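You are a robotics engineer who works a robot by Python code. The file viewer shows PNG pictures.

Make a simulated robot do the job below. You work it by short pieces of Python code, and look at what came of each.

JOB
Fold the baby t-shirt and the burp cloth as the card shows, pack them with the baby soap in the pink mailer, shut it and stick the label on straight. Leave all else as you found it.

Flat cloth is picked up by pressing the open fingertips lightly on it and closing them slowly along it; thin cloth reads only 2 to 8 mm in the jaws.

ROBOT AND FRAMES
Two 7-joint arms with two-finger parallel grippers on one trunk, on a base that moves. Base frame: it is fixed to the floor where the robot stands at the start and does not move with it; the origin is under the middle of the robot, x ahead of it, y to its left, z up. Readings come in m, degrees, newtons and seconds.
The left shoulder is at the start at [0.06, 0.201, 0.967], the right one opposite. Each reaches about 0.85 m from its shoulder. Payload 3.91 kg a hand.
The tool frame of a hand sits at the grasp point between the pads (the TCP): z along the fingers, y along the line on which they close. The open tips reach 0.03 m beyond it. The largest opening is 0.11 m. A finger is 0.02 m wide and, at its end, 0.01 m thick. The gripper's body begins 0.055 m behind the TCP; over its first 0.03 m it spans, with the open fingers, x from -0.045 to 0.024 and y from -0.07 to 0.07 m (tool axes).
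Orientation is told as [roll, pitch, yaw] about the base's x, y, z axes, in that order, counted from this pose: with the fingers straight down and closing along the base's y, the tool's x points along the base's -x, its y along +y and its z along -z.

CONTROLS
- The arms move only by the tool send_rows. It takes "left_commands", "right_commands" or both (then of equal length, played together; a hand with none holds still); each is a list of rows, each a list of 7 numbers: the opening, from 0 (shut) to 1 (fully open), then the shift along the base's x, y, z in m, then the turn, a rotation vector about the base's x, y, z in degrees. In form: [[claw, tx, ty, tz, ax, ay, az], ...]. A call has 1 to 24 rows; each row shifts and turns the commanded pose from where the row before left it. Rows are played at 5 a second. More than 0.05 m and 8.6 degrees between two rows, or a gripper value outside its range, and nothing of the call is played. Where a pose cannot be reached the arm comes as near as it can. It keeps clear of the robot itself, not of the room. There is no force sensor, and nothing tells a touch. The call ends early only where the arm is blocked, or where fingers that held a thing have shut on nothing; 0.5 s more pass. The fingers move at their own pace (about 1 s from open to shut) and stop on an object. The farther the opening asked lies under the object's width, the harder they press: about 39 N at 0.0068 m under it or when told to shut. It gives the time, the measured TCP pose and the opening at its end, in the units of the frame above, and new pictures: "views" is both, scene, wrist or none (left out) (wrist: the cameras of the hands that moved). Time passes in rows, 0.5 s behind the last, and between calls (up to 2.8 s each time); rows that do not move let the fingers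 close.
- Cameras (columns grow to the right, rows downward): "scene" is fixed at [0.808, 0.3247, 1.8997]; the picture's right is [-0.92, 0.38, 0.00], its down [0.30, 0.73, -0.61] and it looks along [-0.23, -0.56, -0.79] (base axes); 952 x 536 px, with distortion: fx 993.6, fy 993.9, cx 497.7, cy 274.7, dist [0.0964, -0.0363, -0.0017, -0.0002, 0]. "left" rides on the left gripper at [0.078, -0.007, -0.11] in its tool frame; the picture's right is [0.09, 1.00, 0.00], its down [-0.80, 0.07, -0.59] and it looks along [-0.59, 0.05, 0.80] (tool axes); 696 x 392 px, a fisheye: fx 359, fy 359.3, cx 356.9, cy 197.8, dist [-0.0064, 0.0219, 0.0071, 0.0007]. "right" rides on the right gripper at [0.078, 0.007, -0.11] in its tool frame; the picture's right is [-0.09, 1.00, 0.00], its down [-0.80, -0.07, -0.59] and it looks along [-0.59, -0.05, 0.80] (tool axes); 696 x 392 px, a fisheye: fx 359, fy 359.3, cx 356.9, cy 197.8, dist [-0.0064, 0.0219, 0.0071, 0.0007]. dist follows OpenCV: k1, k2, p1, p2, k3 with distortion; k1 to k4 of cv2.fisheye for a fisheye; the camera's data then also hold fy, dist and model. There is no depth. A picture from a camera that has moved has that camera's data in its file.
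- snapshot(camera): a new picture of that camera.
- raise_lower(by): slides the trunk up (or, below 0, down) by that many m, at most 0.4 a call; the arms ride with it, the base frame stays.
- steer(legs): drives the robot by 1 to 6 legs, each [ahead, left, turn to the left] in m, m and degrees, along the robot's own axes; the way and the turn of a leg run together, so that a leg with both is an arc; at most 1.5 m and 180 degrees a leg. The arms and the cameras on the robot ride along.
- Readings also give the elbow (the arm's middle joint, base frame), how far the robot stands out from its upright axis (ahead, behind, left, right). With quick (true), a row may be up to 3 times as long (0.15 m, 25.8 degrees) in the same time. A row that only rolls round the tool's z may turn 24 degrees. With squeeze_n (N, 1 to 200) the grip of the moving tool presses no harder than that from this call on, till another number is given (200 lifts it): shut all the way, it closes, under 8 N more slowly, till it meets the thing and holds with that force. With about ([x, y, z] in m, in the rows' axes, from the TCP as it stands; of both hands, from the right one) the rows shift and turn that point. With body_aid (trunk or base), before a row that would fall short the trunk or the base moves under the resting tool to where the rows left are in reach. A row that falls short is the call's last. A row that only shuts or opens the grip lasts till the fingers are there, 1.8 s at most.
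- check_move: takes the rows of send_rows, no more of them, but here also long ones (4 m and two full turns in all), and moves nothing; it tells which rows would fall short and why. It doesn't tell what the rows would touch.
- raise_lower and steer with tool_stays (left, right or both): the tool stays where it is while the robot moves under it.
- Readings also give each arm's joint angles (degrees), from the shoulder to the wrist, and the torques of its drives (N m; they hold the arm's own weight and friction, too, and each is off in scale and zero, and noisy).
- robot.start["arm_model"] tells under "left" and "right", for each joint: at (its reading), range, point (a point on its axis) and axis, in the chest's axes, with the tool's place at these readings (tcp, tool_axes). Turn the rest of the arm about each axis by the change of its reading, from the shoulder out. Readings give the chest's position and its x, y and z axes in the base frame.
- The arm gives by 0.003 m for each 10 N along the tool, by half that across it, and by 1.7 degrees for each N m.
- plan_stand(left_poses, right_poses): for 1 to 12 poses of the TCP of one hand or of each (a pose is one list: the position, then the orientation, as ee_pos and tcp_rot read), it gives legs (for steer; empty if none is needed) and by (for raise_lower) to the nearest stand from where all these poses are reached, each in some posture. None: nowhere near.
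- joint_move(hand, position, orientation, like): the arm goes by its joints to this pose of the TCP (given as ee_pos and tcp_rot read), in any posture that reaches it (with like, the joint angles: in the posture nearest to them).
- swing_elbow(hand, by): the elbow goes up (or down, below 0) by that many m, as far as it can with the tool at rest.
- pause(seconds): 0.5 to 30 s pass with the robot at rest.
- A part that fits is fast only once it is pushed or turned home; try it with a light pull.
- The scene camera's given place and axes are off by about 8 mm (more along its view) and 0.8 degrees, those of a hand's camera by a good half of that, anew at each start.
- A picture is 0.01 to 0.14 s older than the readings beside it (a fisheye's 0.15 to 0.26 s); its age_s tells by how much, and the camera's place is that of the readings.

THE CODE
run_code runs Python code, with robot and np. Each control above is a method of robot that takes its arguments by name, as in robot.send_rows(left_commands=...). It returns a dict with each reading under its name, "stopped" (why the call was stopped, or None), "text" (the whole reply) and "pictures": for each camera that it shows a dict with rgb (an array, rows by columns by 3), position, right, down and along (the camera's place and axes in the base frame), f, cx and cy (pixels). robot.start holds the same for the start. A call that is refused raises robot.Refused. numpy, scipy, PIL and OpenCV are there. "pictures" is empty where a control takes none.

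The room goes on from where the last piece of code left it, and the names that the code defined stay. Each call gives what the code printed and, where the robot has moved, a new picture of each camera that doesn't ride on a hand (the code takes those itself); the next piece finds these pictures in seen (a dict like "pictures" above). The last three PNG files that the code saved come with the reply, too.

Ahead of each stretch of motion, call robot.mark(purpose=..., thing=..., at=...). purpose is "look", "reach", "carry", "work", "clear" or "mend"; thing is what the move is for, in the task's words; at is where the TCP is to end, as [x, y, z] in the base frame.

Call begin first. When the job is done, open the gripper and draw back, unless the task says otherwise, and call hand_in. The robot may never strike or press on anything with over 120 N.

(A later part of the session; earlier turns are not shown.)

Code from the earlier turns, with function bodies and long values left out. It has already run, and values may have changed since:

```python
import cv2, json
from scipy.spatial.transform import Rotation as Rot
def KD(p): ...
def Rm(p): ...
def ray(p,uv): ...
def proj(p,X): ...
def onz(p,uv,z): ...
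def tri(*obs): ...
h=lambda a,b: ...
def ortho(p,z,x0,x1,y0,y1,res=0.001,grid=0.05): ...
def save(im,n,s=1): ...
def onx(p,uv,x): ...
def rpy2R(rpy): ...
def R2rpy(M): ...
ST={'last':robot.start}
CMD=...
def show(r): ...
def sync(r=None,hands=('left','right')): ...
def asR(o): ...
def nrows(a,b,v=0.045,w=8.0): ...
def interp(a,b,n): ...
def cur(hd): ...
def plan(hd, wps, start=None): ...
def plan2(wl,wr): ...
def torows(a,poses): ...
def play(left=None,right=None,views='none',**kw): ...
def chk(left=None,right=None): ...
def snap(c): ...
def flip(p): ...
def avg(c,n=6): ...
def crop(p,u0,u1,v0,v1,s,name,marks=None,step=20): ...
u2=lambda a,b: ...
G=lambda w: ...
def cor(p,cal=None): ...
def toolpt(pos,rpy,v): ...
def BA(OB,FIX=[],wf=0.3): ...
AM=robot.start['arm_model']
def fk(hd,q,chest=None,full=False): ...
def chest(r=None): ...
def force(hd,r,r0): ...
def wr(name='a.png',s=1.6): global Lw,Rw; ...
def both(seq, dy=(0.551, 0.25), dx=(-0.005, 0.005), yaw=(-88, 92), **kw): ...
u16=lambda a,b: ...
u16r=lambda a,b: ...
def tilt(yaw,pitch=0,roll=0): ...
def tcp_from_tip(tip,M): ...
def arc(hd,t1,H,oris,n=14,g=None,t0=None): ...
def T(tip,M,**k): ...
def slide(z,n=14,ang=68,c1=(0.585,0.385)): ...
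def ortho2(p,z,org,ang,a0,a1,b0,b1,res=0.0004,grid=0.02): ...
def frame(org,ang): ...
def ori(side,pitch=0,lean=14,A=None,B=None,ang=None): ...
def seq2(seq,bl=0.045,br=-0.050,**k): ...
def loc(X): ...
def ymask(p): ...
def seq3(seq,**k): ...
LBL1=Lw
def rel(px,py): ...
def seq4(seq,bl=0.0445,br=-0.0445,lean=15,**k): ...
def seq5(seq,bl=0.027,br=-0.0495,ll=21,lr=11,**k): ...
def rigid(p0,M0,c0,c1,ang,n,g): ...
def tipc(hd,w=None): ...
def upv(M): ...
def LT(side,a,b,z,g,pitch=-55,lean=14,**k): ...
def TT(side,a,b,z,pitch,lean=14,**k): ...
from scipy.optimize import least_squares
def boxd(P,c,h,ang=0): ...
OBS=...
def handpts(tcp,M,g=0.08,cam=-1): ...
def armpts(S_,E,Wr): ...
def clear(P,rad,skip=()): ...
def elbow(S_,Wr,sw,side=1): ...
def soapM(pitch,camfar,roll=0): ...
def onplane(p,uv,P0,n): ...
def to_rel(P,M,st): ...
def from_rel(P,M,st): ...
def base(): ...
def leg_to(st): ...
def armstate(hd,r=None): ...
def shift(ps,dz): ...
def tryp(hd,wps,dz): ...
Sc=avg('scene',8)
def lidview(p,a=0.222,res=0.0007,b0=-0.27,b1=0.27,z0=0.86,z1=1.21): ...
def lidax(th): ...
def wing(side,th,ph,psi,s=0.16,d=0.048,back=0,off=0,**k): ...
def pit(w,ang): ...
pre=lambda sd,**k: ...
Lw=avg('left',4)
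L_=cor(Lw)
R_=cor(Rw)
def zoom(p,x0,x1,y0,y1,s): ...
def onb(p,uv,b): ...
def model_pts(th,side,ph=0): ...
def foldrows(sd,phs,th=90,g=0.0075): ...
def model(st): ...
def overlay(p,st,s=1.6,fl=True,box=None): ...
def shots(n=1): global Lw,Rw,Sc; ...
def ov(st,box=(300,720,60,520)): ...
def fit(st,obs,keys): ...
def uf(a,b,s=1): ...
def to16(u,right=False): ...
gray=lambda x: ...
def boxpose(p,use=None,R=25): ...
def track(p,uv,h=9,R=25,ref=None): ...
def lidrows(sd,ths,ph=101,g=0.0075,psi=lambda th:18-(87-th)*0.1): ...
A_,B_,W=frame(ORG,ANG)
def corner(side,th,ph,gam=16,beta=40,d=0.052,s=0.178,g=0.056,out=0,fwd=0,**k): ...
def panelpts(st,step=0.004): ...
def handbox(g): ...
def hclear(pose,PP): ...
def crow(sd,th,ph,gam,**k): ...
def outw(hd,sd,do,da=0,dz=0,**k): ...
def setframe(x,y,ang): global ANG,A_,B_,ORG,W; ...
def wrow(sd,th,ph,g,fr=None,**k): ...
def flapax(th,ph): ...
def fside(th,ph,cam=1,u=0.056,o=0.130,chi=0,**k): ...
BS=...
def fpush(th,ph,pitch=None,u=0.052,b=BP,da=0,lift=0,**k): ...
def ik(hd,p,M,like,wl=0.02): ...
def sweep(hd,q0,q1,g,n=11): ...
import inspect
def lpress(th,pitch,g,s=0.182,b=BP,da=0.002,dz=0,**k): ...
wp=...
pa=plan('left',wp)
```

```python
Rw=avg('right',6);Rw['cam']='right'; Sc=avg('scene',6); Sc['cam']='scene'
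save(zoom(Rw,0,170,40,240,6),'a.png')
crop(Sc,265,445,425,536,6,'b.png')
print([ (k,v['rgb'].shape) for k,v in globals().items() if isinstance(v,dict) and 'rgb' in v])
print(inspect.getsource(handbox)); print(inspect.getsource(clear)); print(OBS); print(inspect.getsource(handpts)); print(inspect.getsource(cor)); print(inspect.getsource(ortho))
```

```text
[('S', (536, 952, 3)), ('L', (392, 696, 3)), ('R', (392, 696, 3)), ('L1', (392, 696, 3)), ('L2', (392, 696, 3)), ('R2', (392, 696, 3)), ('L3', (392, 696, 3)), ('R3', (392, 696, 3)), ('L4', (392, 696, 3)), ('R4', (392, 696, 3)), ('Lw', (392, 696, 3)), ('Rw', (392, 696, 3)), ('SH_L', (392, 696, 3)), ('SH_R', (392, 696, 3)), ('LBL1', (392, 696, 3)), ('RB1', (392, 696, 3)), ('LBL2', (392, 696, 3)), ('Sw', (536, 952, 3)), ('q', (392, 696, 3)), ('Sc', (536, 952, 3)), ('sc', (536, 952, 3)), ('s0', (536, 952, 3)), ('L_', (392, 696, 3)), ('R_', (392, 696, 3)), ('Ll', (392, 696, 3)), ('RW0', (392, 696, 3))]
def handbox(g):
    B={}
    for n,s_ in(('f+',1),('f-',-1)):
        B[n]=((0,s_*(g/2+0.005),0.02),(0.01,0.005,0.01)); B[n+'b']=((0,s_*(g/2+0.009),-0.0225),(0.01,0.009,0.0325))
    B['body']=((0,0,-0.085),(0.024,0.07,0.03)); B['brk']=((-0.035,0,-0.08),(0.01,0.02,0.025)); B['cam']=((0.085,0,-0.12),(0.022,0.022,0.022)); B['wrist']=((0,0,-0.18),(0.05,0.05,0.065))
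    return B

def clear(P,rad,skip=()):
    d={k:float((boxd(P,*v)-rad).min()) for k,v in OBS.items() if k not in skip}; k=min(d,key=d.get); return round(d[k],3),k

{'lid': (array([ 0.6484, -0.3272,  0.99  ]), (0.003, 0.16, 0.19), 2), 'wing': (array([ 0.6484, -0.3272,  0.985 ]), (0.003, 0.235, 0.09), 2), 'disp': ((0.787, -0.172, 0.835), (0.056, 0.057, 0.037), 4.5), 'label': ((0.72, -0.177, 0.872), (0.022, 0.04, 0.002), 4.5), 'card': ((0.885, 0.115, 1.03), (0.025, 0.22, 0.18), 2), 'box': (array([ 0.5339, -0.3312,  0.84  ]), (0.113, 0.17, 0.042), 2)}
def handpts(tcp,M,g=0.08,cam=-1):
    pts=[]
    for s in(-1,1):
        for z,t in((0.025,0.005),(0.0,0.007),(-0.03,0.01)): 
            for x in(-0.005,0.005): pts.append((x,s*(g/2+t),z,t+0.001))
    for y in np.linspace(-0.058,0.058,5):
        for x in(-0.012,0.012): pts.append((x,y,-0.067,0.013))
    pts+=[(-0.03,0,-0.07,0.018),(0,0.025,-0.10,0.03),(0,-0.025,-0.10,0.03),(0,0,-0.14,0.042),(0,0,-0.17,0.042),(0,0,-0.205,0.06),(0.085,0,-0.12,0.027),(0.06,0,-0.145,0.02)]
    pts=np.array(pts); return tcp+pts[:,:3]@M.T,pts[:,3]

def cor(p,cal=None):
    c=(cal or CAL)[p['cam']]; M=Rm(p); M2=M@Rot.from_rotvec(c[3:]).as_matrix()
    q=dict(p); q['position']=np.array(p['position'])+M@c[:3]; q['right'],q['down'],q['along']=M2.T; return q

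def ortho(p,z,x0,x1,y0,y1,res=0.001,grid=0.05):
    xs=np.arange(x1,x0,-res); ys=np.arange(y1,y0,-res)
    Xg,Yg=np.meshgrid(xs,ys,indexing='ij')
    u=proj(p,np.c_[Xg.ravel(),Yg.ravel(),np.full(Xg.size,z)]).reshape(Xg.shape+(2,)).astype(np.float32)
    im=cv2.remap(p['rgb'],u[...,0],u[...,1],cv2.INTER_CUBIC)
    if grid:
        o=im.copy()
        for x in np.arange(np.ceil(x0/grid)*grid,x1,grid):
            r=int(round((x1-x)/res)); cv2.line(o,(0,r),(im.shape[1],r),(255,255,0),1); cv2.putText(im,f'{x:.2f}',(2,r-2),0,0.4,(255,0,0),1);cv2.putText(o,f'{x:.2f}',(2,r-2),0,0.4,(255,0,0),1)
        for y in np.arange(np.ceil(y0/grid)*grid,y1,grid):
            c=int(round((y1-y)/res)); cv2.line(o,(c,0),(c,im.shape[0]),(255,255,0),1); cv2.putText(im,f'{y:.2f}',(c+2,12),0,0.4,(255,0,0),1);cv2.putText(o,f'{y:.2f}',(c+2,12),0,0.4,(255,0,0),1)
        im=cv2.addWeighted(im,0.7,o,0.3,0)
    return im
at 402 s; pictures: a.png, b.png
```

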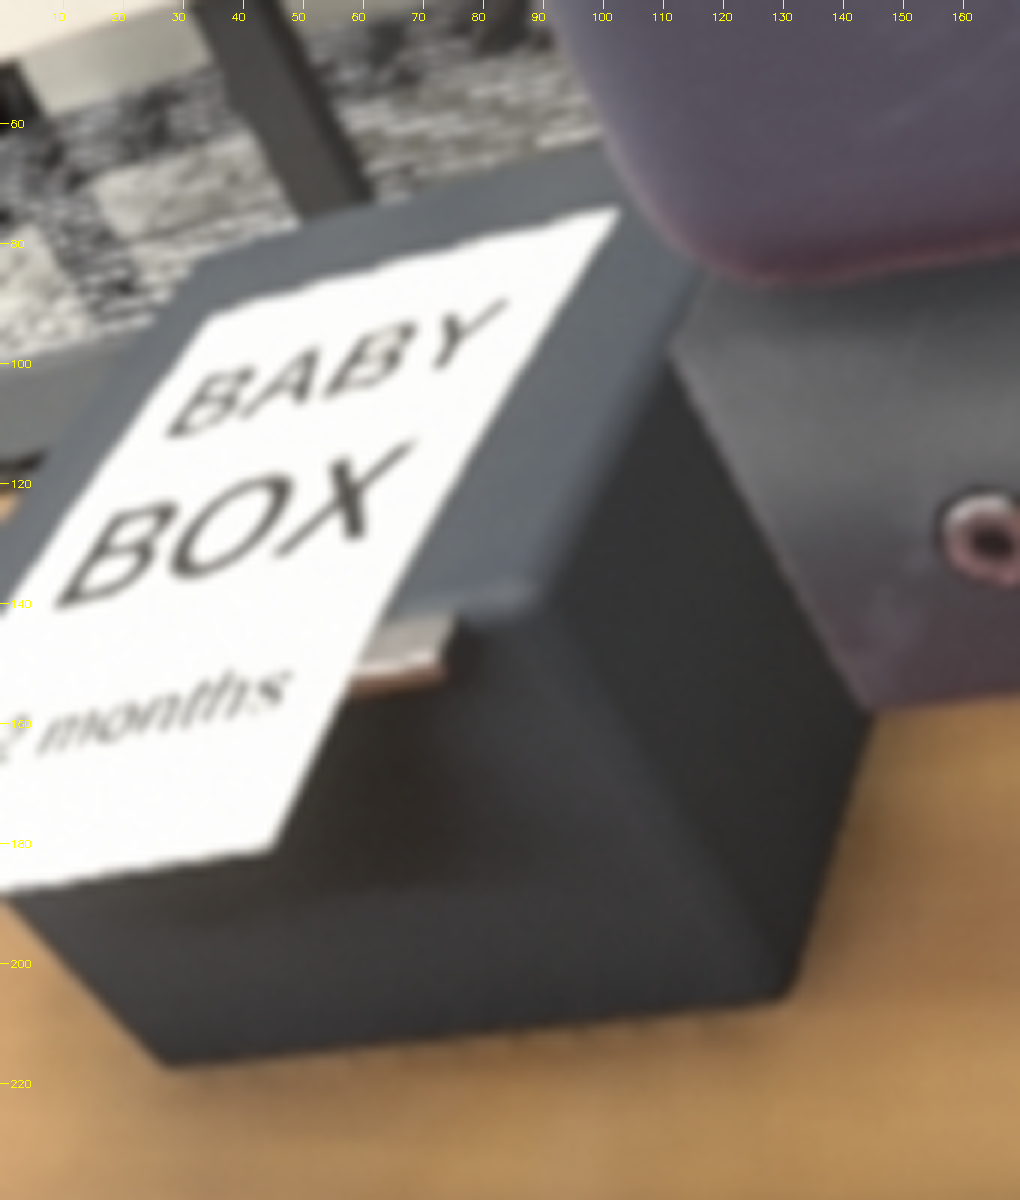

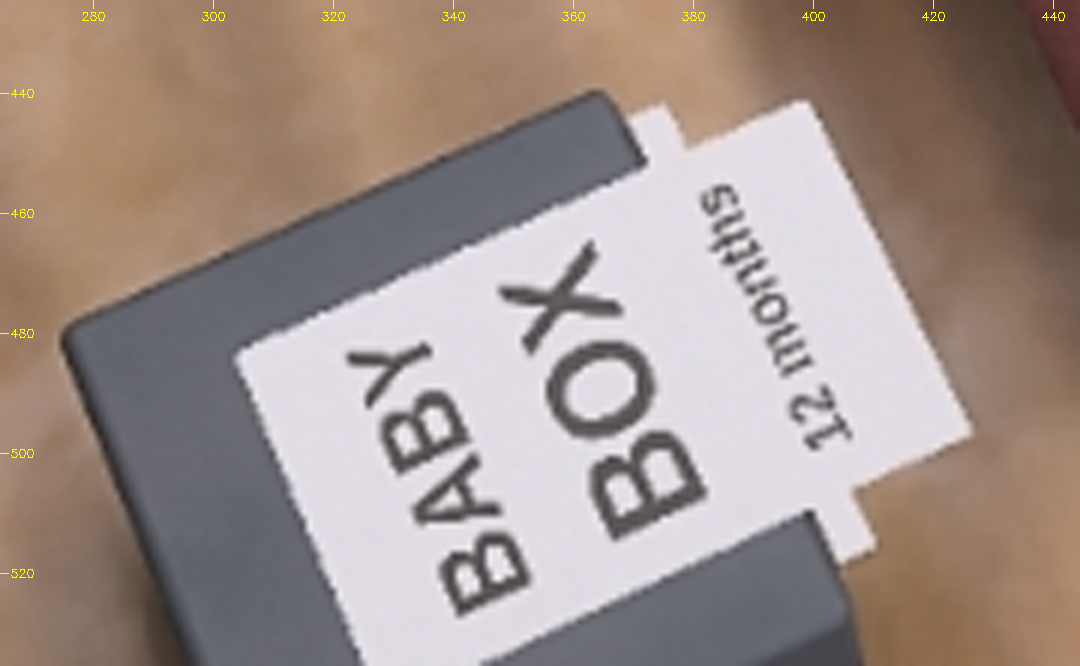

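```python
def zp(X,Y,x0,y0,s): return (695-(X/s+x0-0.5),391-(Y/s+y0-0.5))
def cp(X,Y,u0,v0,s): return (X/s+u0-0.5,Y/s+v0-0.5)
prs={'NR':((272,849),(806,98)),'FR':((621,207),(233,355)),'barNR':((443,664),(664,101))}
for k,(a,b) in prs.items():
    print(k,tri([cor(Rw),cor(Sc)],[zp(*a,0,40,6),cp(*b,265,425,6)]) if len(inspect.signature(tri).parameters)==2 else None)
ims=[flip(globals()[k]) for k in ['L','R','L1','L2','R2','L3','R3','L4','R4','SH_L','SH_R','LBL1','RB1','LBL2','L_','R_']]
ims=[cv2.resize(i,None,fx=0.5,fy=0.5,interpolation=cv2.INTER_AREA) for i in ims]
save(np.vstack([np.hstack(ims[i:i+4]) for i in range(0,16,4)]),'a.png')
```

```text
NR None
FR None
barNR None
at 402 s; pictures: a.png
```

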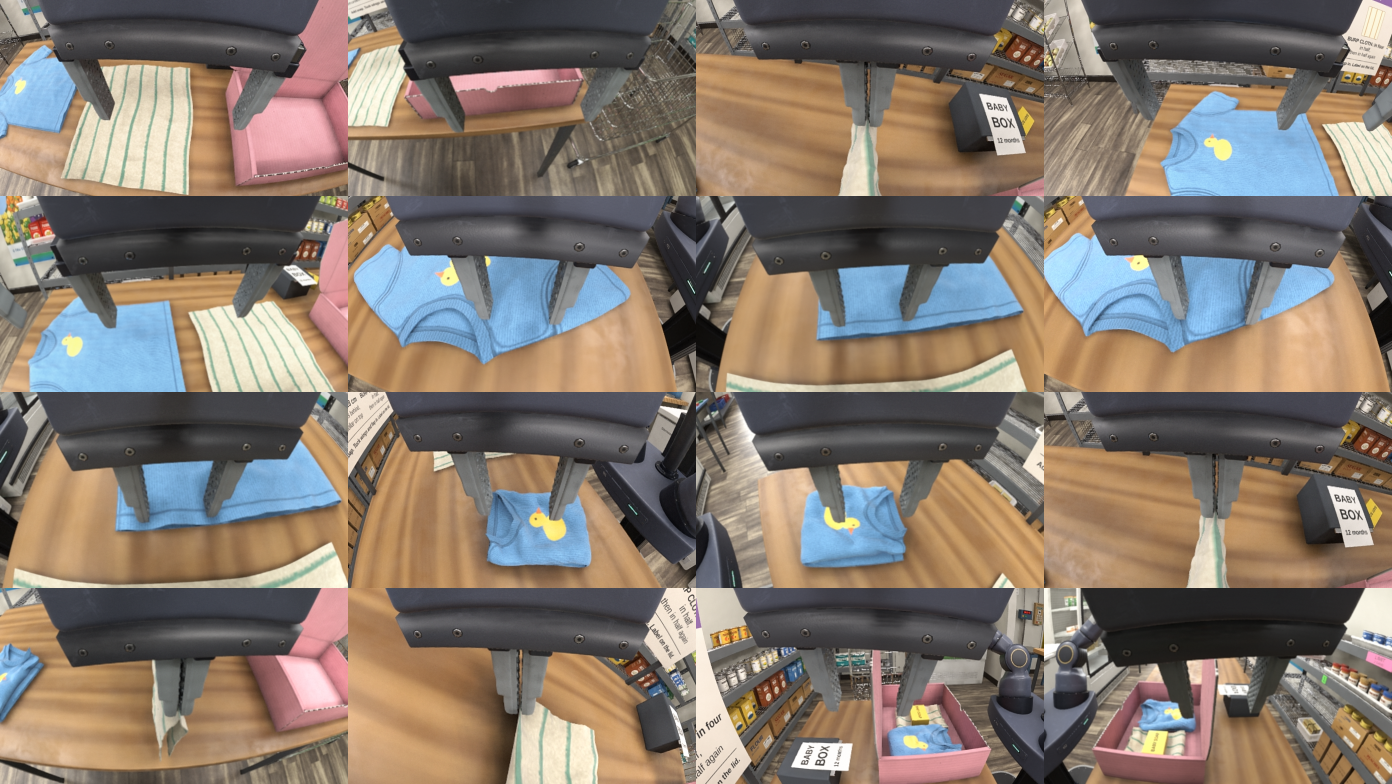

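```python
for k,(a,b) in prs.items():
    print(k,tri((cor(Rw),zp(*a,0,40,6)),(cor(Sc),cp(*b,265,425,6))))
for k in ['L1','LBL1','L_','R_','LBL2']: print(k,globals()[k].get('cam'),np.round(globals()[k]['position'],3))
save(zoom(L_,50,240,270,392,6),'a.png'); save(zoom(LBL1,490,696,140,330,5),'b.png'); save(zoom(R_,330,450,170,280,8),'c.png')
```

```text
NR (array([ 0.7019, -0.2143,  0.8718]), [0.0007, 0.0007])
FR (array([ 0.8172, -0.2056,  0.8735]), [0.0005, 0.0005])
barNR (array([ 0.7274, -0.2248,  0.8712]), [0.0002, 0.0002])
L1 left [0.62  0.075 1.074]
LBL1 left [0.621 0.073 1.075]
L_ left [0.621 0.067 1.131]
R_ right [ 0.641 -0.723  1.133]
LBL2 left [0.632 0.275 0.938]
at 402 s; pictures: a.png, b.png, c.png
```

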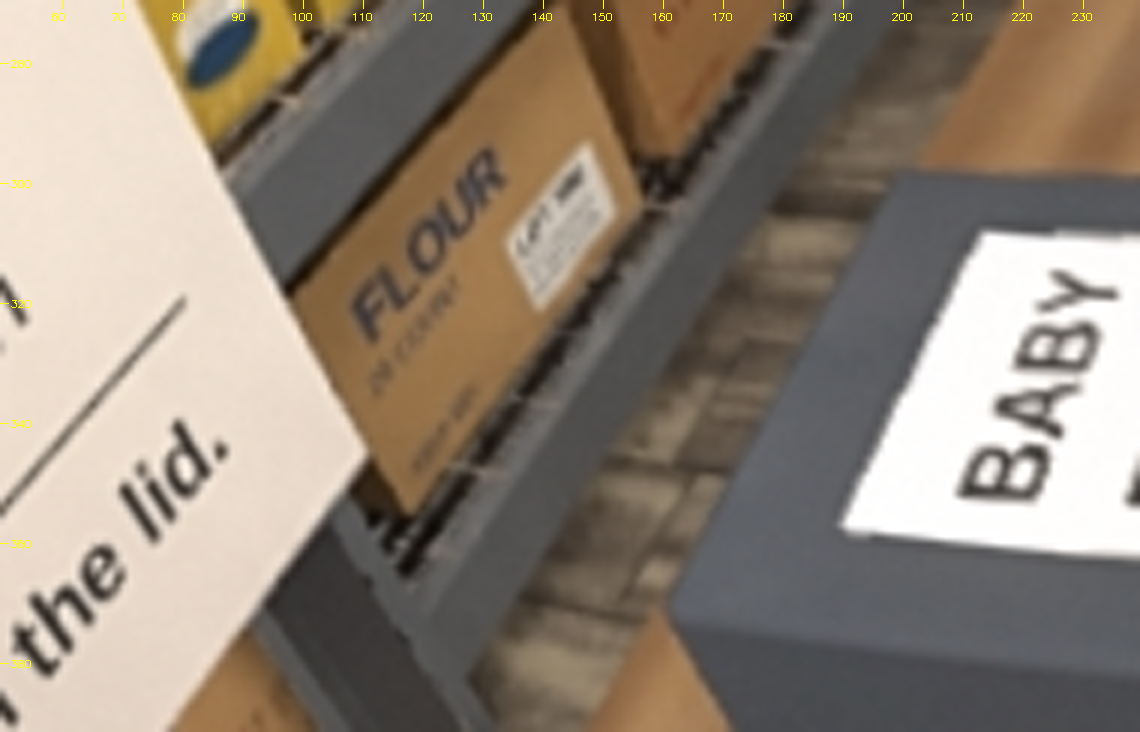

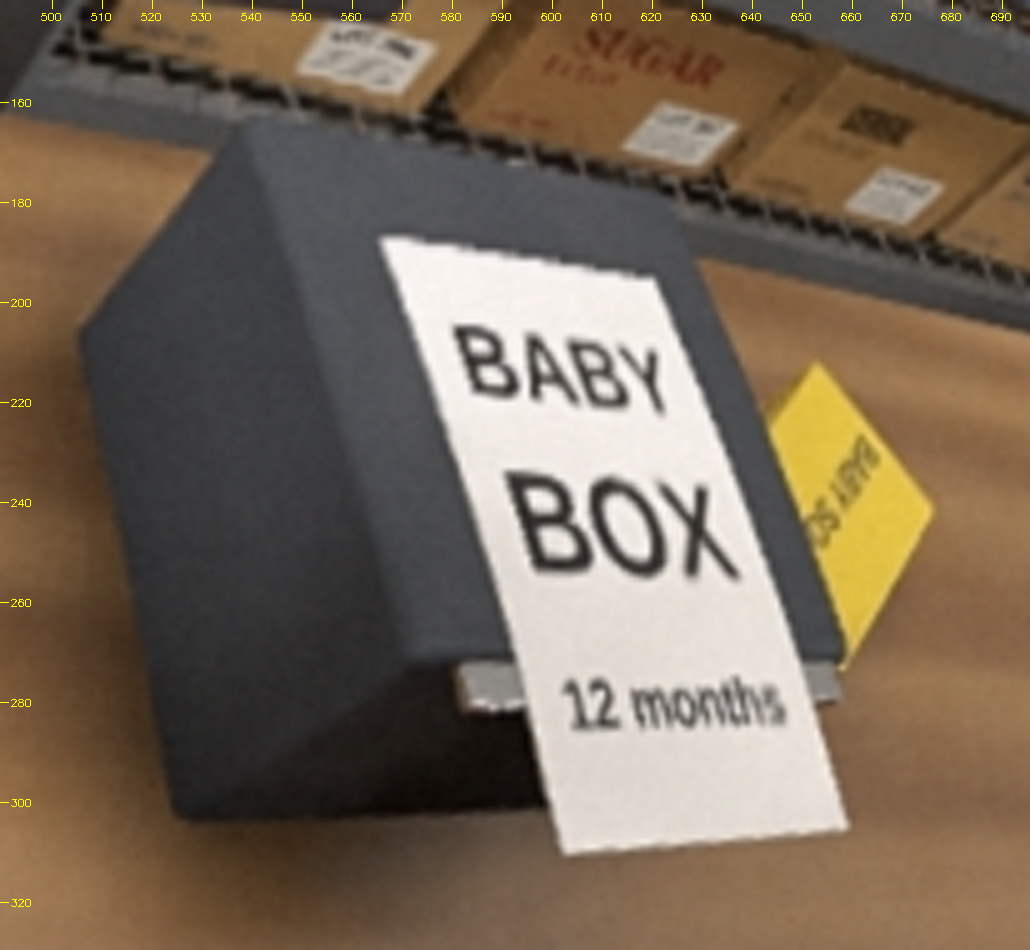

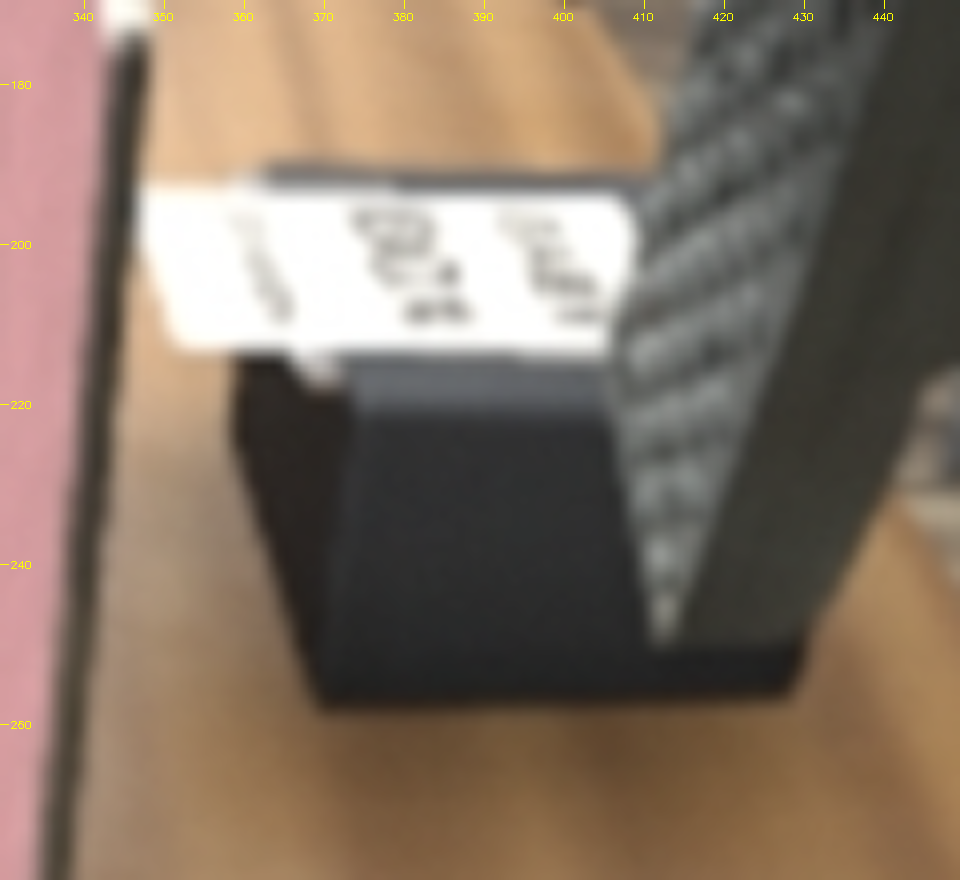

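```python
Q={}
Q['NR']=tri((cor(Rw),zp(272,849,0,40,6)),(cor(Sc),cp(806,98,265,425,6)),(cor(LBL1),zp(850,829,490,140,5)))
Q['NL']=tri((cor(Sc),cp(974,434,265,425,6)),(cor(LBL1),zp(562,856,490,140,5)))
Q['FR']=tri((cor(Rw),zp(621,207,0,40,6)),(cor(Sc),cp(233,355,265,425,6)),(cor(LBL1),zp(655,277,490,140,5)),(cor(L_),zp(982,230,50,270,6)))
Q['FL']=tri((cor(Rw),zp(210,316,0,40,6)),(cor(LBL1),zp(379,236,490,140,5)),(cor(L_),zp(838,528,50,270,6)))
Q['barL']=tri((cor(Sc),cp(879,548,265,425,6)),(cor(LBL1),zp(473,707,490,140,5)))
for k,v in Q.items(): print(k,np.round(v[0],4),v[1])
save(ortho(cor(Sc),0.8835,0.38,0.86,-0.56,-0.08,0.0005,0.02),'a.png')
```

```text
NR [ 0.7016 -0.2151  0.8732] [0.0013, 0.0014, 0.0016]
NL [ 0.6962 -0.1374  0.8748] [0.0009, 0.0009]
FR [ 0.8167 -0.2062  0.8743] [0.0004, 0.0012, 0.0016, 0.0004]
FL [ 0.8105 -0.1291  0.8751] [0.0004, 0.0009, 0.001]
barL [ 0.7197 -0.1234  0.8752] [0.0009, 0.0009]
at 402 s; pictures: a.png
```

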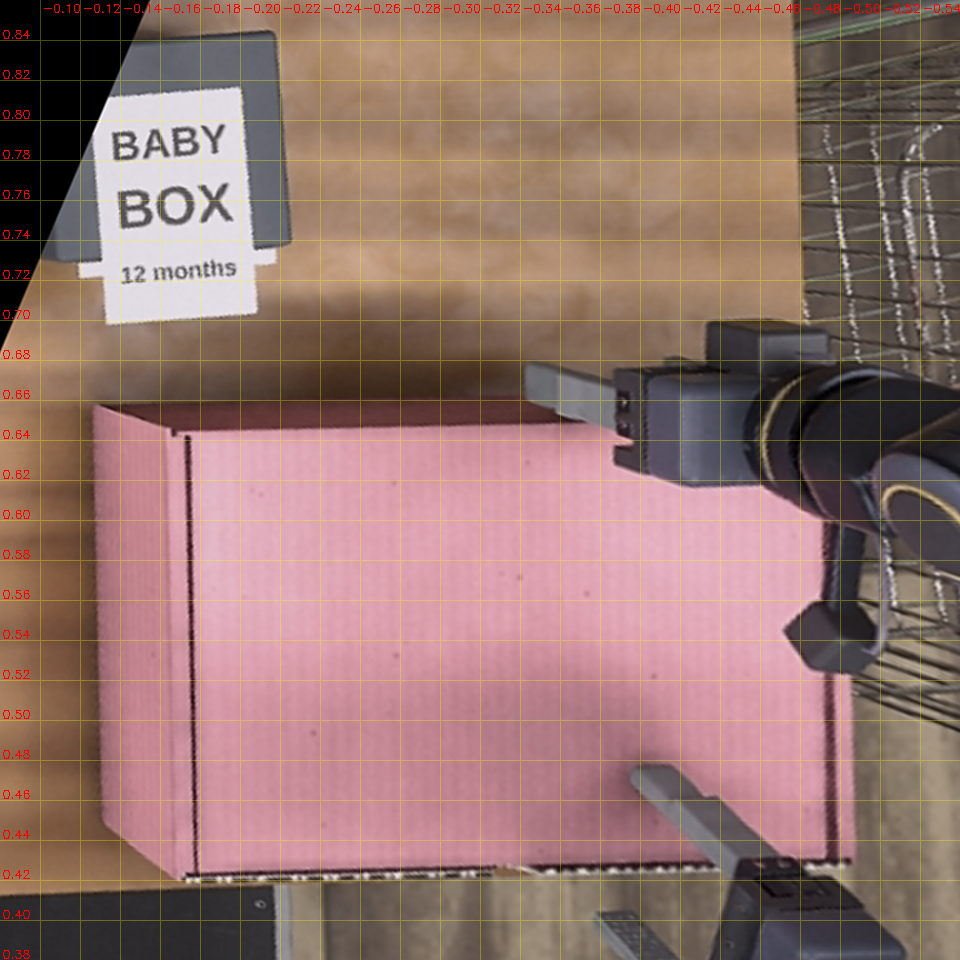

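```python
print(boxpose(Sc,use=('NLt','NLb','BLb'),R=20))
print(AM['left']['range'])
def ik2(hd,p,M,like,ch,wl=0.02):
    lim=np.array(AM[hd]['range'])
    def res(q):
        t,R=fk(hd,q,ch); return np.r_[(t-p)*100,Rot.from_matrix(R.T@M).as_rotvec()*20,(q-like)*wl*0.02]
    o=least_squares(res,np.clip(like,lim[:,0]+1,lim[:,1]-1),bounds=(lim[:,0],lim[:,1])); return o.x,np.linalg.norm(o.fun[:6])
def chat(x,y,h,z=0.9663): return (np.array([x+0.001,y+0.0028,z]),Rot.from_euler('z',h,degrees=True).as_matrix())
LN=(Q['NL'][0]+Q['NR'][0])/2; LF=(Q['FL'][0]+Q['FR'][0])/2; LYAW=np.degrees(np.arctan2(*(LF-LN)[[1,0]])); print(LN,LF,LYAW)
def lframe(yaw,gam):
    return Rot.from_euler('z',yaw,degrees=True).as_matrix()@Rot.from_euler('y',gam,degrees=True).as_matrix()
def lhand(yaw,gam,psi=40):
    F=lframe(yaw,gam); c,s=np.cos(np.radians(psi)),np.sin(np.radians(psi)); z=F@[c,-s,0]; x=F@[s,c,0]; return np.c_[x,np.cross(z,x),z]
Mp=lhand(LYAW,12); tipP=LN+lframe(LYAW,0)@[0.015,0.010,0]; print(np.round(Mp,3),tipP)
Mq=lhand(1.4,15); tipQ=np.array([0.485,-0.33,0.912])
q0=np.array(ST['last']['left_joint angles'])
for st in [(0.044,-0.339,0.7),(-0.04,-0.2,0.7),(-0.06,-0.25,0.7),(-0.1,-0.339,0.7),(-0.02,-0.15,-10),(-0.08,-0.2,0.7)]:
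    ch=chat(*st); q=q0
    print(st)
    for nm,tp,M in (('pick',tipP,Mp),('place',tipQ,Mq)):
        q,e=ik2('left',tcp_from_tip(tp,M),M,q,ch); t,R_t,pts,axs=fk('left',q,ch,True); print('  ',nm,np.round(q),round(e,3),'elb',np.round(pts[3],2),'d',round(np.linalg.norm(pts[5]-pts[1]),3))
```

```text
NRt [ 1.9 -1.3] 0.97 | NLt [-1.2 -0.4] 0.96 | NLb [-1.5 -0.2] 0.99 | BLb [-2.9 -2. ] 0.99 | BRb [1.1 9.1] 0.92 | 
 [ 0.4255 -0.336   1.2861] [-0.4  0.2 -0.1  0.   0.5 -0.2]
[ 0.4255 -0.336   1.2861]
[[-129.0, 129.0], [-84.0, 118.0], [-147.0, 147.0], [2.0, 152.0], [-164.0, 164.0], [-115.0, 115.0], [-172.0, 172.0]]
[ 0.6989 -0.1763  0.874 ] [ 0.8136 -0.1676  0.8747] 4.317351615328573
[[ 0.569  0.207  0.796]
 [ 0.811  0.016 -0.585]
 [-0.134  0.978 -0.159]] [ 0.7131 -0.1652  0.874 ]
(0.044, -0.339, 0.7)
   pick [ 16.  47.   2.  95. -68. -47. -62.] 0.0 elb [0.34 0.01 1.16] d 0.441
   place [-10.  33.   3. 142. -23. -61. -96.] 0.0 elb [ 0.28 -0.06  1.25] d 0.212
(-0.04, -0.2, 0.7)
   pick [ -3.  61.  -2.  76. -53. -37. -62.] 0.0 elb [0.31 0.05 1.13] d 0.513
   place [-38.  48.  -7. 116.  -5. -50. -89.] 0.0 elb [ 0.22 -0.06  1.23] d 0.346
(-0.06, -0.25, 0.7)
   pick [  5.  62.   4.  70. -67. -35. -54.] 0.0 elb [0.29 0.04 1.11] d 0.532
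   place [-27.  45.  -5. 117. -16. -49. -88.] 0.0 elb [ 0.21 -0.06  1.23] d 0.34
(-0.1, -0.339, 0.7)
   pick [ 11.  66.  -0.  53. -87. -40. -31.] 0.0 elb [ 0.26 -0.03  1.07] d 0.581
   place [-16.  41. -10. 114. -38. -48. -75.] 0.0 elb [ 0.17 -0.1   1.23] d 0.354
(-0.02, -0.15, -10)
   pick [ -6.  54. -14.  90. -38. -46. -69.] 0.0 elb [0.35 0.04 1.16] d 0.461
   place [-41.  47. -11. 120.   7. -55. -92.] 0.0 elb [ 0.24 -0.06  1.24] d 0.324
(-0.08, -0.2, 0.7)
   pick [ -1.  67.   2.  64. -64. -31. -54.] 0.0 elb [0.29 0.05 1.09] d 0.553
   place [-36.  51.  -9. 108. -11. -46. -85.] 0.0 elb [ 0.19 -0.06  1.22] d 0.381
at 402 s; pictures: none, as the robot has not moved
```

```python
r_press=ST['last']
pL,ML,gL=cur('left'); pR,MR,gR=cur('right')
Mw=ori(-1,-10,8)
wl=[dict(p=pL+[0,0,0.02],v=0.02),dict(p=pL+[-0.005,0.02,0.075],g=G(0.06),o=ori(1,-24,0)),dict(p=pL+[0.0,0.07,0.12],g=G(0.034),o=ori(1,-30,0))]
wr_=[dict(p=pR+[0.003,0,0.02]),dict(p=pR+[0.003,-0.01,0.07]),T((0.625,-0.56,0.97),Mw,g=G(0.03),w=8.4)]
l,r2=plan2(wl,wr_)
print(len(l)); ok=chk(l,r2)
# pre-grasp and the joint path after the base move
ch0=chest(); ch1=chat(-0.03,-0.2,0.7)
qa,e=ik2('left',l[-1][0],l[-1][1],q0,ch0); print(np.round(qa),e)
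tipPre=tipP-Mp[:,2]*0.07+np.array([0,0,0.035])
qb,e=ik2('left',tcp_from_tip(tipPre,Mp),Mp,np.array([-3,61,-2,76,-53,-37,-62.]),ch1); print(np.round(qb),e)
setframe(0.4255,-0.336,1.29)
OBS.pop('lid',None);OBS.pop('wing',None); OBS['box']=(W(0.1095,0,0.8425),(0.113,0.17,0.0425),1.29); OBS['table']=((0.635,0.1,0.78),(0.255,0.65,0.0205),2.3)
for t in np.linspace(0,1,11):
    tcp,Rt,pts,axs=fk('left',qa+(qb-qa)*t,ch1,True); print(round(t,1),np.round(tcp,3),clear(*handpts(tcp,Rt,0.034)),clear(*armpts(pts[1],pts[3],pts[5])))
```

```text
14
every row is in reach
[-40.  16.  15. 110. -47.  61. -14.] 1.275365871756497e-05
[ -1.  46.  -3.  94. -53. -41. -65.] 1.2701168579222817e-05
0.0 [ 0.344 -0.197  1.017] (0.122, 'box') (0.309, 'box')
0.1 [ 0.38  -0.21   1.004] (0.091, 'box') (0.279, 'box')
0.2 [ 0.417 -0.219  0.992] (0.068, 'box') (0.249, 'box')
0.3 [ 0.453 -0.223  0.981] (0.056, 'box') (0.22, 'box')
0.4 [ 0.488 -0.221  0.971] (0.047, 'box') (0.193, 'box')
0.5 [ 0.522 -0.214  0.963] (0.038, 'box') (0.168, 'box')
0.6 [ 0.552 -0.201  0.954] (0.031, 'box') (0.149, 'box')
0.7 [ 0.58  -0.184  0.947] (0.024, 'box') (0.135, 'box')
0.8 [ 0.603 -0.162  0.94 ] (0.018, 'box') (0.129, 'box')
0.9 [ 0.621 -0.136  0.932] (0.016, 'box') (0.132, 'box')
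1.0 [ 0.634 -0.107  0.925] (0.032, 'box') (0.109, 'table')
at 402 s; pictures: scene
```

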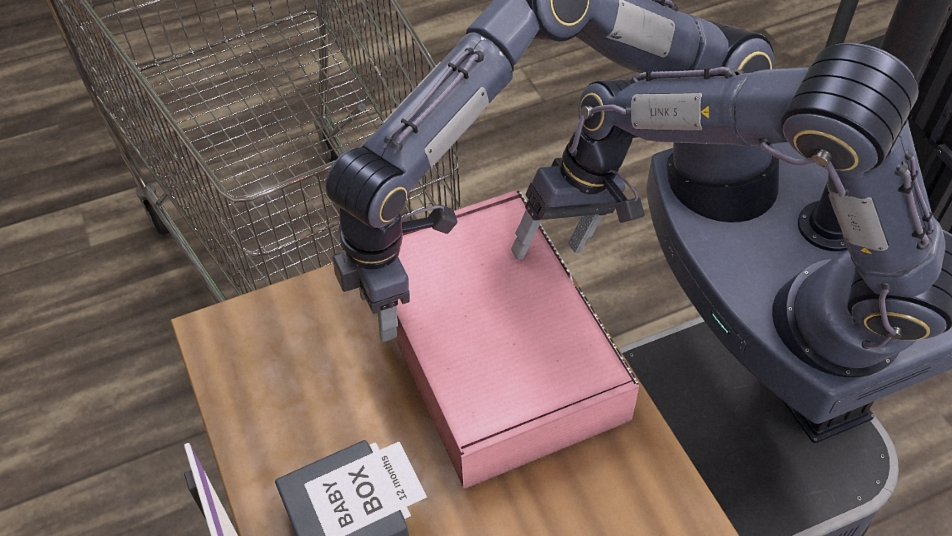

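```python
wl=[dict(p=pL+[0,0,0.02],v=0.02),dict(p=pL+[0,0.02,0.075],g=G(0.06),o=ori(1,-24,0)),dict(p=pL+[0.06,0.19,0.13],g=G(0.034),o=ori(1,-35,0))]
l,r2=plan2(wl,wr_)
if chk(l,r2):
    robot.mark(purpose='clear',thing='pink mailer',at=[float(x) for x in l[-1][0]])
    r=play(l,r2)
    shots(3); crop(Sc,370,660,170,500,3.3,'b.png'); save(np.vstack([to16(Lw),to16(Rw)]) if False else np.vstack([cv2.resize(flip(p),None,fx=1.6,fy=1.6) for p in (Lw,Rw)]),'a.png')
```

```text
every row is in reach
left pos [0.4795, -0.2157, 1.0269] rot [35.0, -0.3, -88.7] open 0.034 | err mm [0.8 0.8 0.4] | q [-23.7, 5.2, 8.5, 113.9, -47.9, 48.4, -34.7] tq [-2.39, -4.76, 2.59, -6.18, -0.57, -0.18, -0.01] elb [0.128, -0.03, 1.287]
right pos [0.6181, -0.5654, 0.9991] rot [-9.9, -8.2, 93.4] open 0.0294 | err mm [-1.9 -1.1 -0.2] | q [16.4, 32.7, 31.6, 69.6, -30.3, 75.5, -77.7] tq [-4.68, -9.47, 3.37, -7.5, 0.16, -0.15, 0.18] elb [0.283, -0.681, 1.216]
t 405.3 stopped None
at 405 s; pictures: scene, b.png, a.png
```

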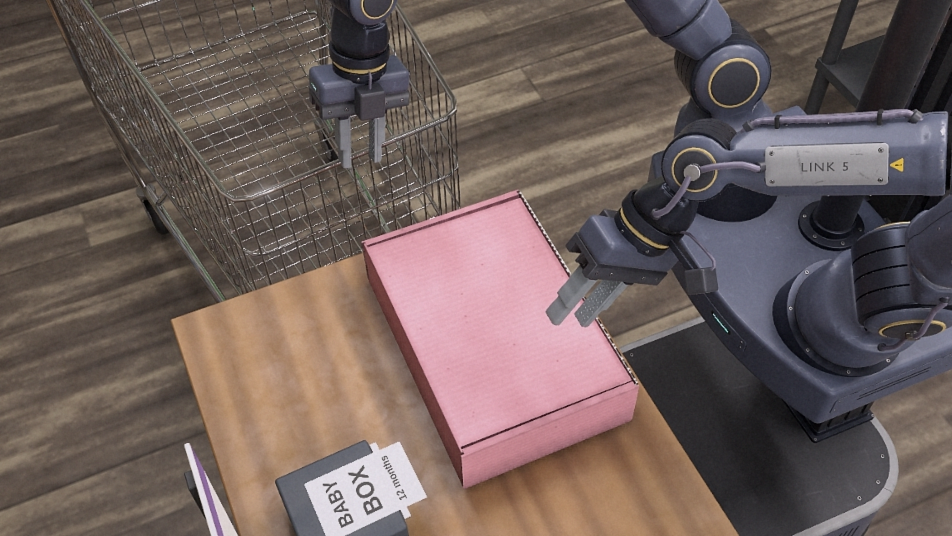

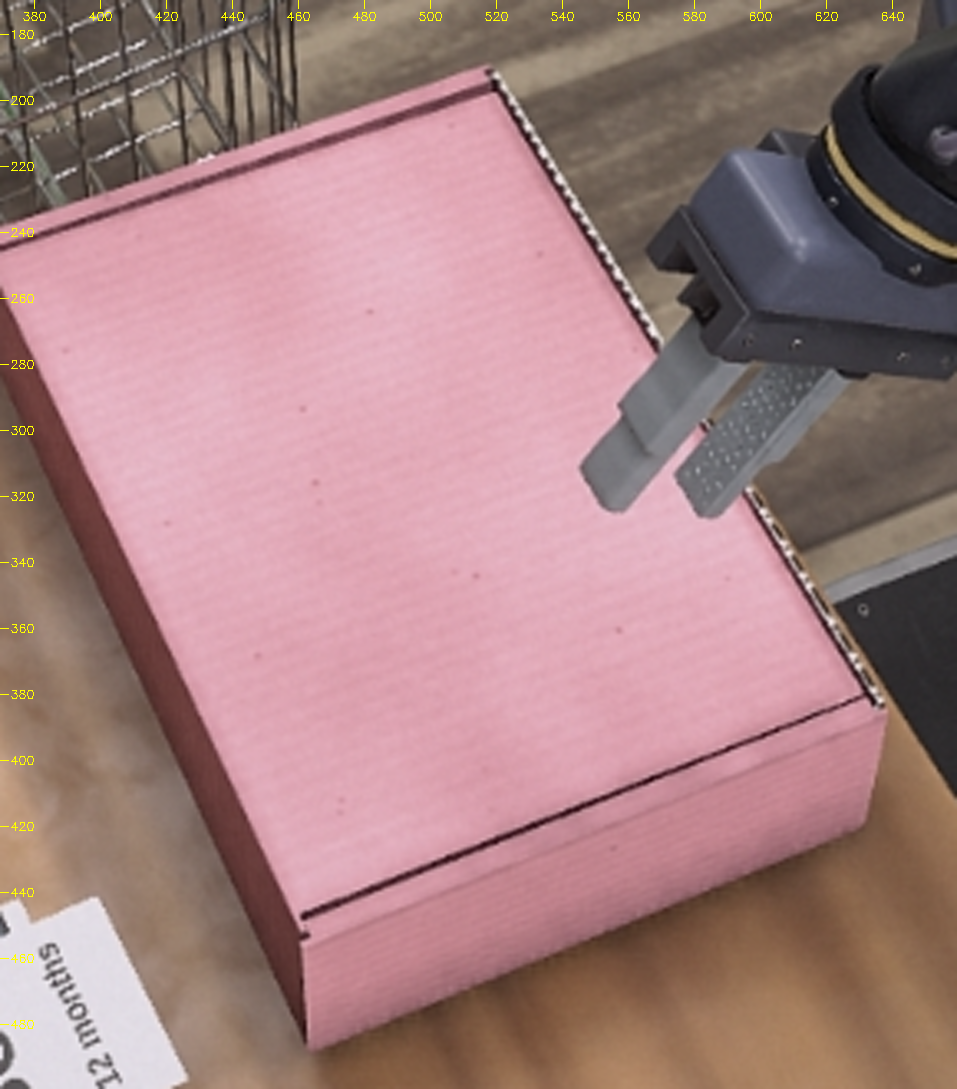

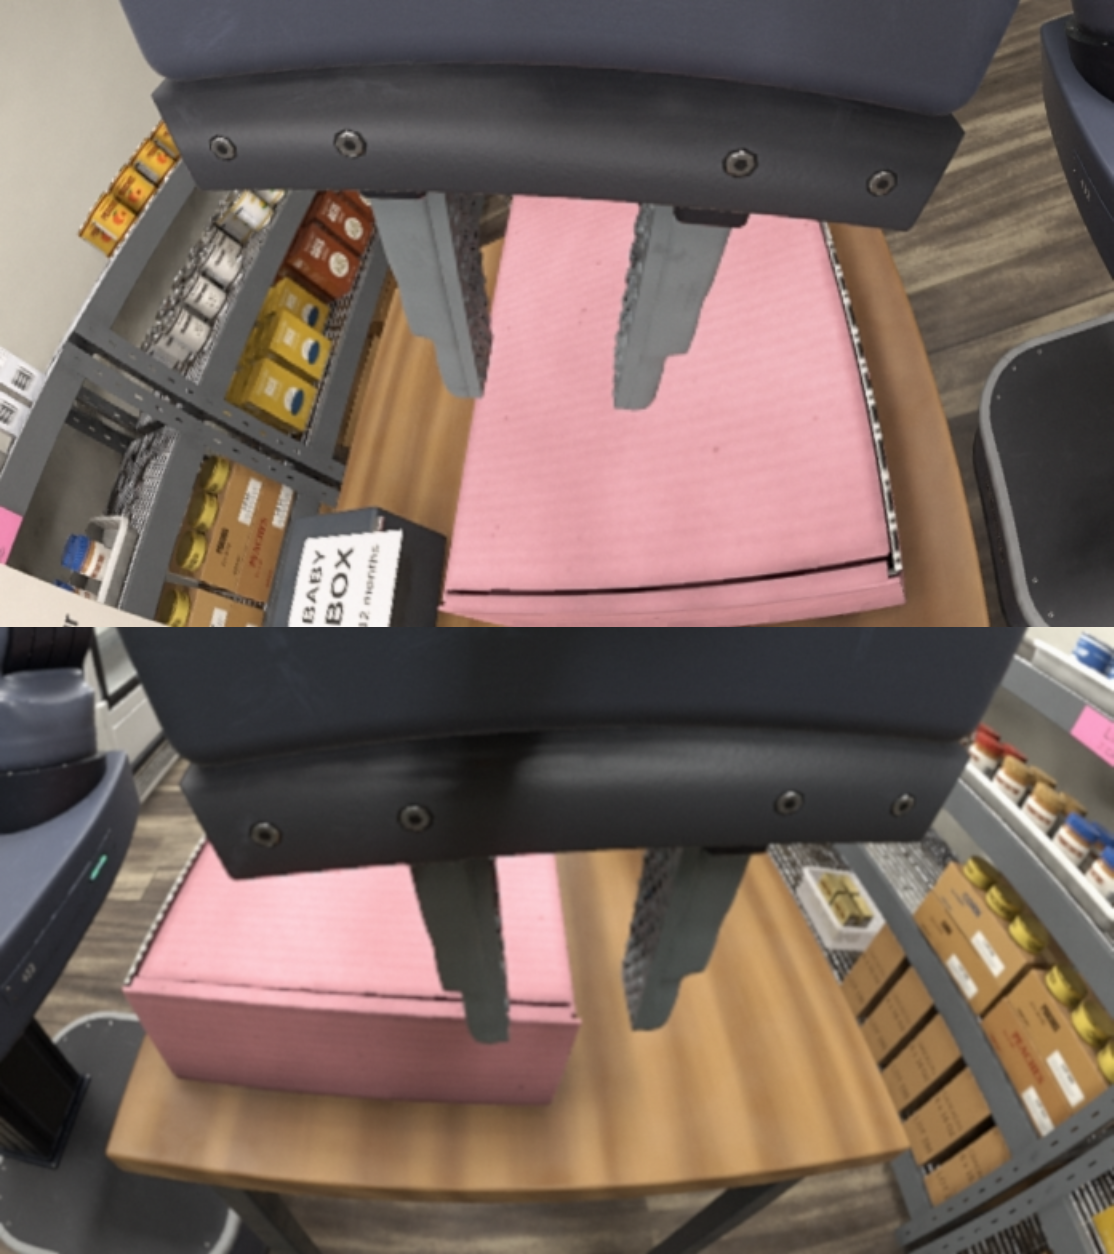

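```python
SHUT_L,SHUT_R,SHUT_S=Lw,Rw,Sc
lg=leg_to((-0.03,-0.2,0.7)); print(lg)
robot.mark(purpose='reach',thing='label',at=[float(x) for x in cur('left')[0]+[-0.074,0.139,0]])
r=robot.steer(legs=[lg]); show(r); sync(r); print(base(),chest())
qa=np.array(r['left_joint angles'])
tipPre=tipP-Mp[:,2]*0.07+np.array([0,0,0.035])
qb,e=ik('left',tcp_from_tip(tipPre,Mp),Mp,np.array([-3,55,-2,85,-53,-37,-62.])); print(np.round(qb),e)
for t in np.linspace(0,1,11):
    tcp,Rt,pts,axs=fk('left',qa+(qb-qa)*t,chest(),True); print(round(t,1),np.round(tcp,3),clear(*handpts(tcp,Rt,0.034)),clear(*armpts(pts[1],pts[3],pts[5])))
```

```text
[-0.0725, 0.1401, 0.0]
left pos [0.405, -0.0741, 1.0263] rot [35.0, -0.3, -88.6] open 0.034 | err mm [-73.7 142.4  -0.2] | q [-23.7, 5.2, 8.5, 114.1, -48.0, 48.4, -34.6] tq [-2.04, -5.11, 2.42, -6.22, -0.48, -0.32, -0.07] elb [0.053, 0.111, 1.288]
right pos [0.545, -0.4228, 0.9992] rot [-9.9, -8.2, 93.4] open 0.0294 | err mm [-75.  141.5  -0.1] | q [16.2, 32.8, 31.5, 69.5, -30.3, 75.5, -77.5] tq [-4.22, -9.2, 3.5, -7.41, 0.13, -0.21, 0.16] elb [0.21, -0.539, 1.216]
t 407.1 stopped None
[-0.0309 -0.1961  0.8   ] (array([-0.0289, -0.1957,  0.9669]), array([[ 0.9999, -0.0129,  0.0016],
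       [ 0.0129,  0.9999, -0.0001],
       [-0.0016,  0.0001,  1.    ]]))
[ -2.  47.  -3.  94. -53. -41. -65.] 8.186260227650405e-06
0.0 [ 0.403 -0.073  1.027] (0.135, 'box') (0.301, 'box')
0.1 [ 0.436 -0.088  1.018] (0.116, 'box') (0.279, 'box')
0.2 [ 0.467 -0.1    1.008] (0.101, 'box') (0.258, 'box')
0.3 [ 0.497 -0.11   0.999] (0.087, 'box') (0.237, 'box')
0.4 [ 0.525 -0.117  0.99 ] (0.075, 'box') (0.217, 'box')
0.5 [ 0.551 -0.121  0.98 ] (0.064, 'box') (0.198, 'box')
0.6 [ 0.574 -0.123  0.97 ] (0.054, 'box') (0.181, 'box')
0.7 [ 0.594 -0.122  0.959] (0.045, 'box') (0.167, 'box')
0.8 [ 0.611 -0.119  0.948] (0.038, 'box') (0.155, 'box')
0.9 [ 0.624 -0.114  0.937] (0.033, 'box') (0.14, 'table')
1.0 [ 0.634 -0.107  0.925] (0.032, 'box') (0.109, 'table')
at 407 s; pictures: scene
```

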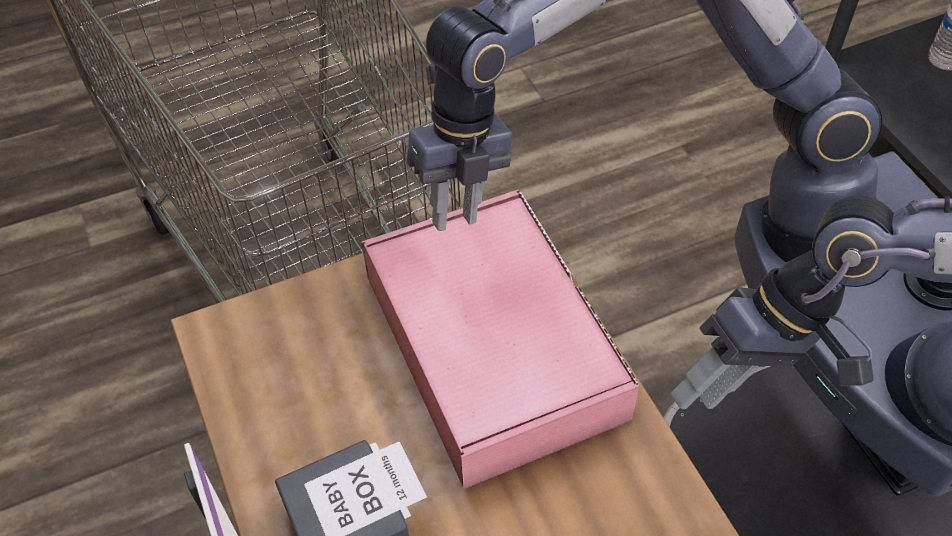

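```python
rp=R2rpy(Mp); print(rp,np.abs(rpy2R(rp)-Mp).max())
pp=tcp_from_tip(tipPre,Mp)
robot.mark(purpose='reach',thing='label',at=[float(x) for x in pp])
r=robot.joint_move(hand='left',position=[float(x) for x in pp],orientation=[float(x) for x in rp],like=[float(x) for x in qb])
CMD['left']['p']=pp.copy(); CMD['left']['R']=Mp.copy(); show(r)
shots(4)
LC=np.array([Q[k][0] for k in('NL','NR','FR','FL','NL')])
def mk(p,P,s=1.6,fl=True):
    im=cv2.resize(np.ascontiguousarray(flip(p) if fl else p['rgb']),None,fx=s,fy=s,interpolation=cv2.INTER_CUBIC)
    for u in proj(cor(p),np.array(P)):
        if fl: u=np.array([695,391])-u
        cv2.circle(im,(int(round((u[0]+.5)*s-.5)),int(round((u[1]+.5)*s-.5))),2,(0,255,0),-1)
    return im
save(np.vstack([mk(Lw,LC),mk(Rw,LC)]),'a.png')
```

```text
[  80.7518   -7.6802 -125.0605] 4.996003610813204e-16
left pos [0.633, -0.1073, 0.924] rot [80.7, -7.8, -124.9] open 0.034 | err mm [-0.6 -0.6 -0.9] | q [-0.8, 46.2, -1.8, 94.8, -52.5, -40.6, -65.9] tq [-5.46, -15.31, 3.19, -4.59, 0.19, -1.05, -0.1] elb [0.27, 0.087, 1.188]
right pos [0.5451, -0.423, 0.9991] rot [-9.9, -8.2, 93.4] open 0.0294 | err mm [ 0.1 -0.2 -0.1] | q [16.3, 32.7, 31.5, 69.7, -30.3, 75.4, -77.5] tq [-4.3, -8.99, 3.57, -7.82, 0.14, -0.13, 0.16] elb [0.209, -0.539, 1.217]
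t 409.7 stopped None
at 410 s; pictures: scene, a.png
```

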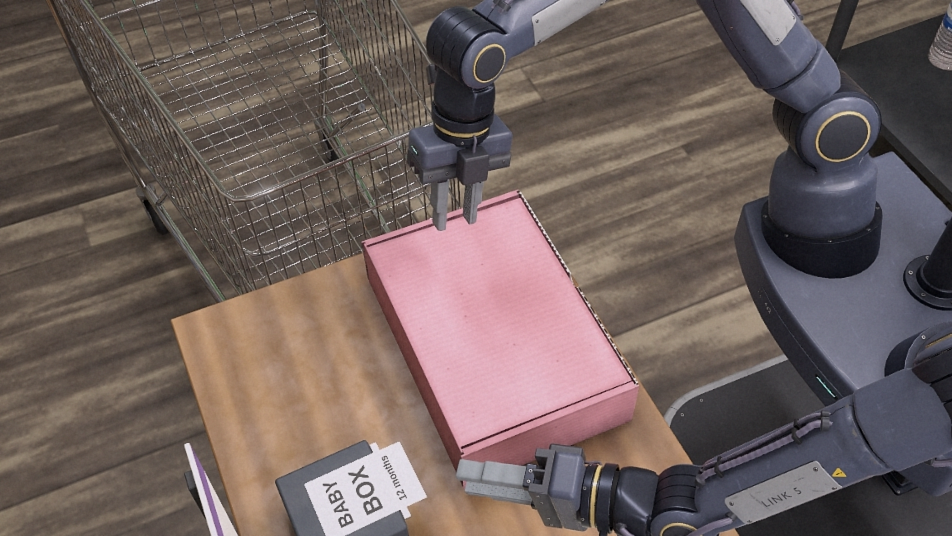

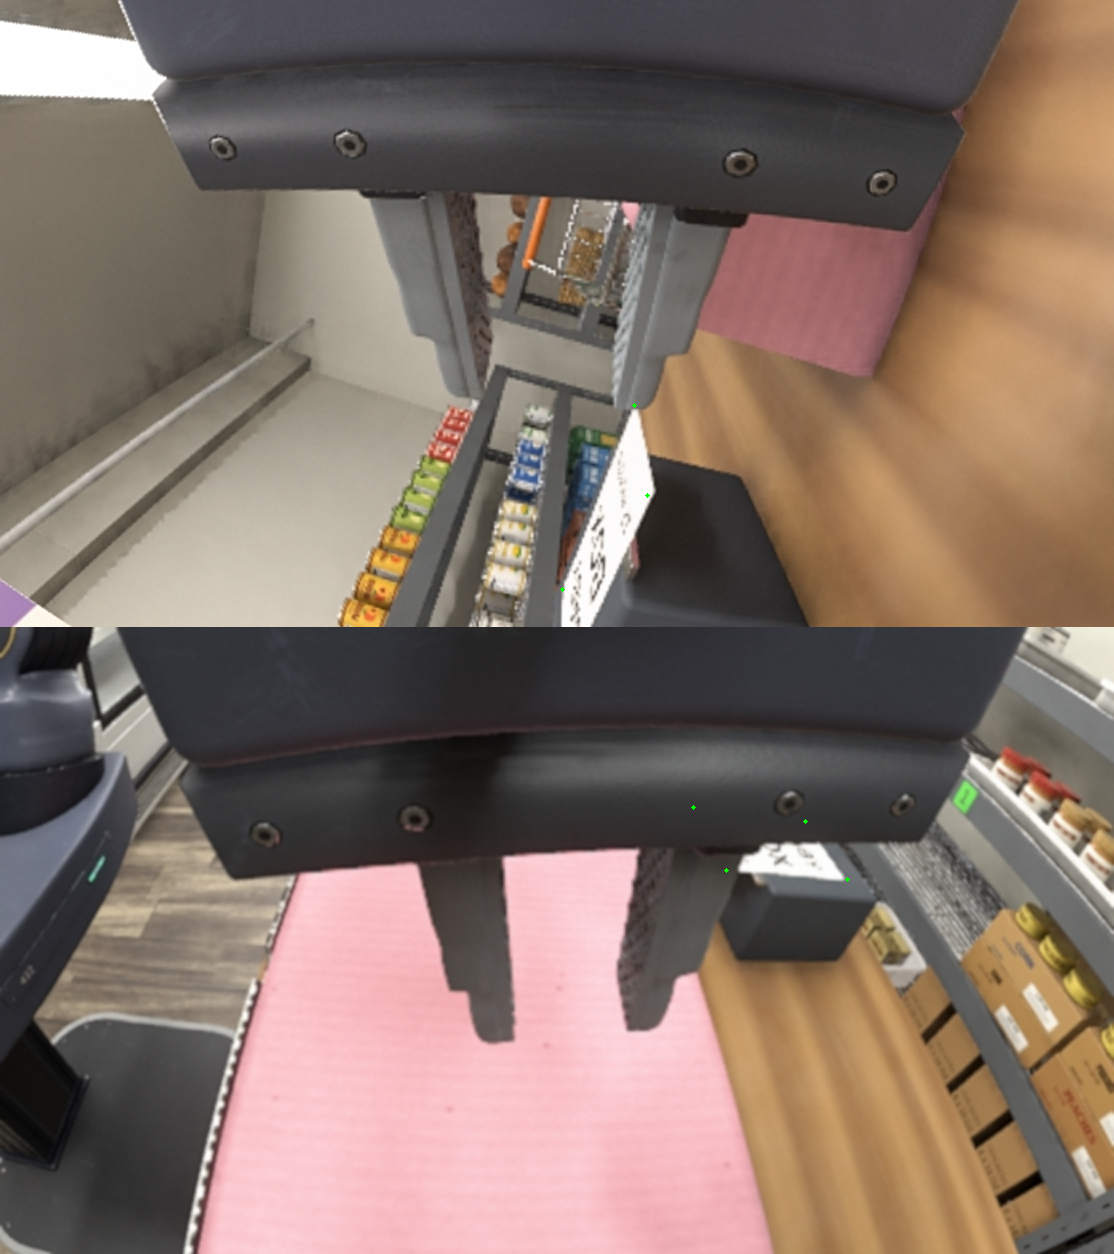

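```python
PRE_L=Lw
save(zoom(Lw,330,440,235,392,7),'a.png')
```

```text
at 410 s; pictures: a.png
```

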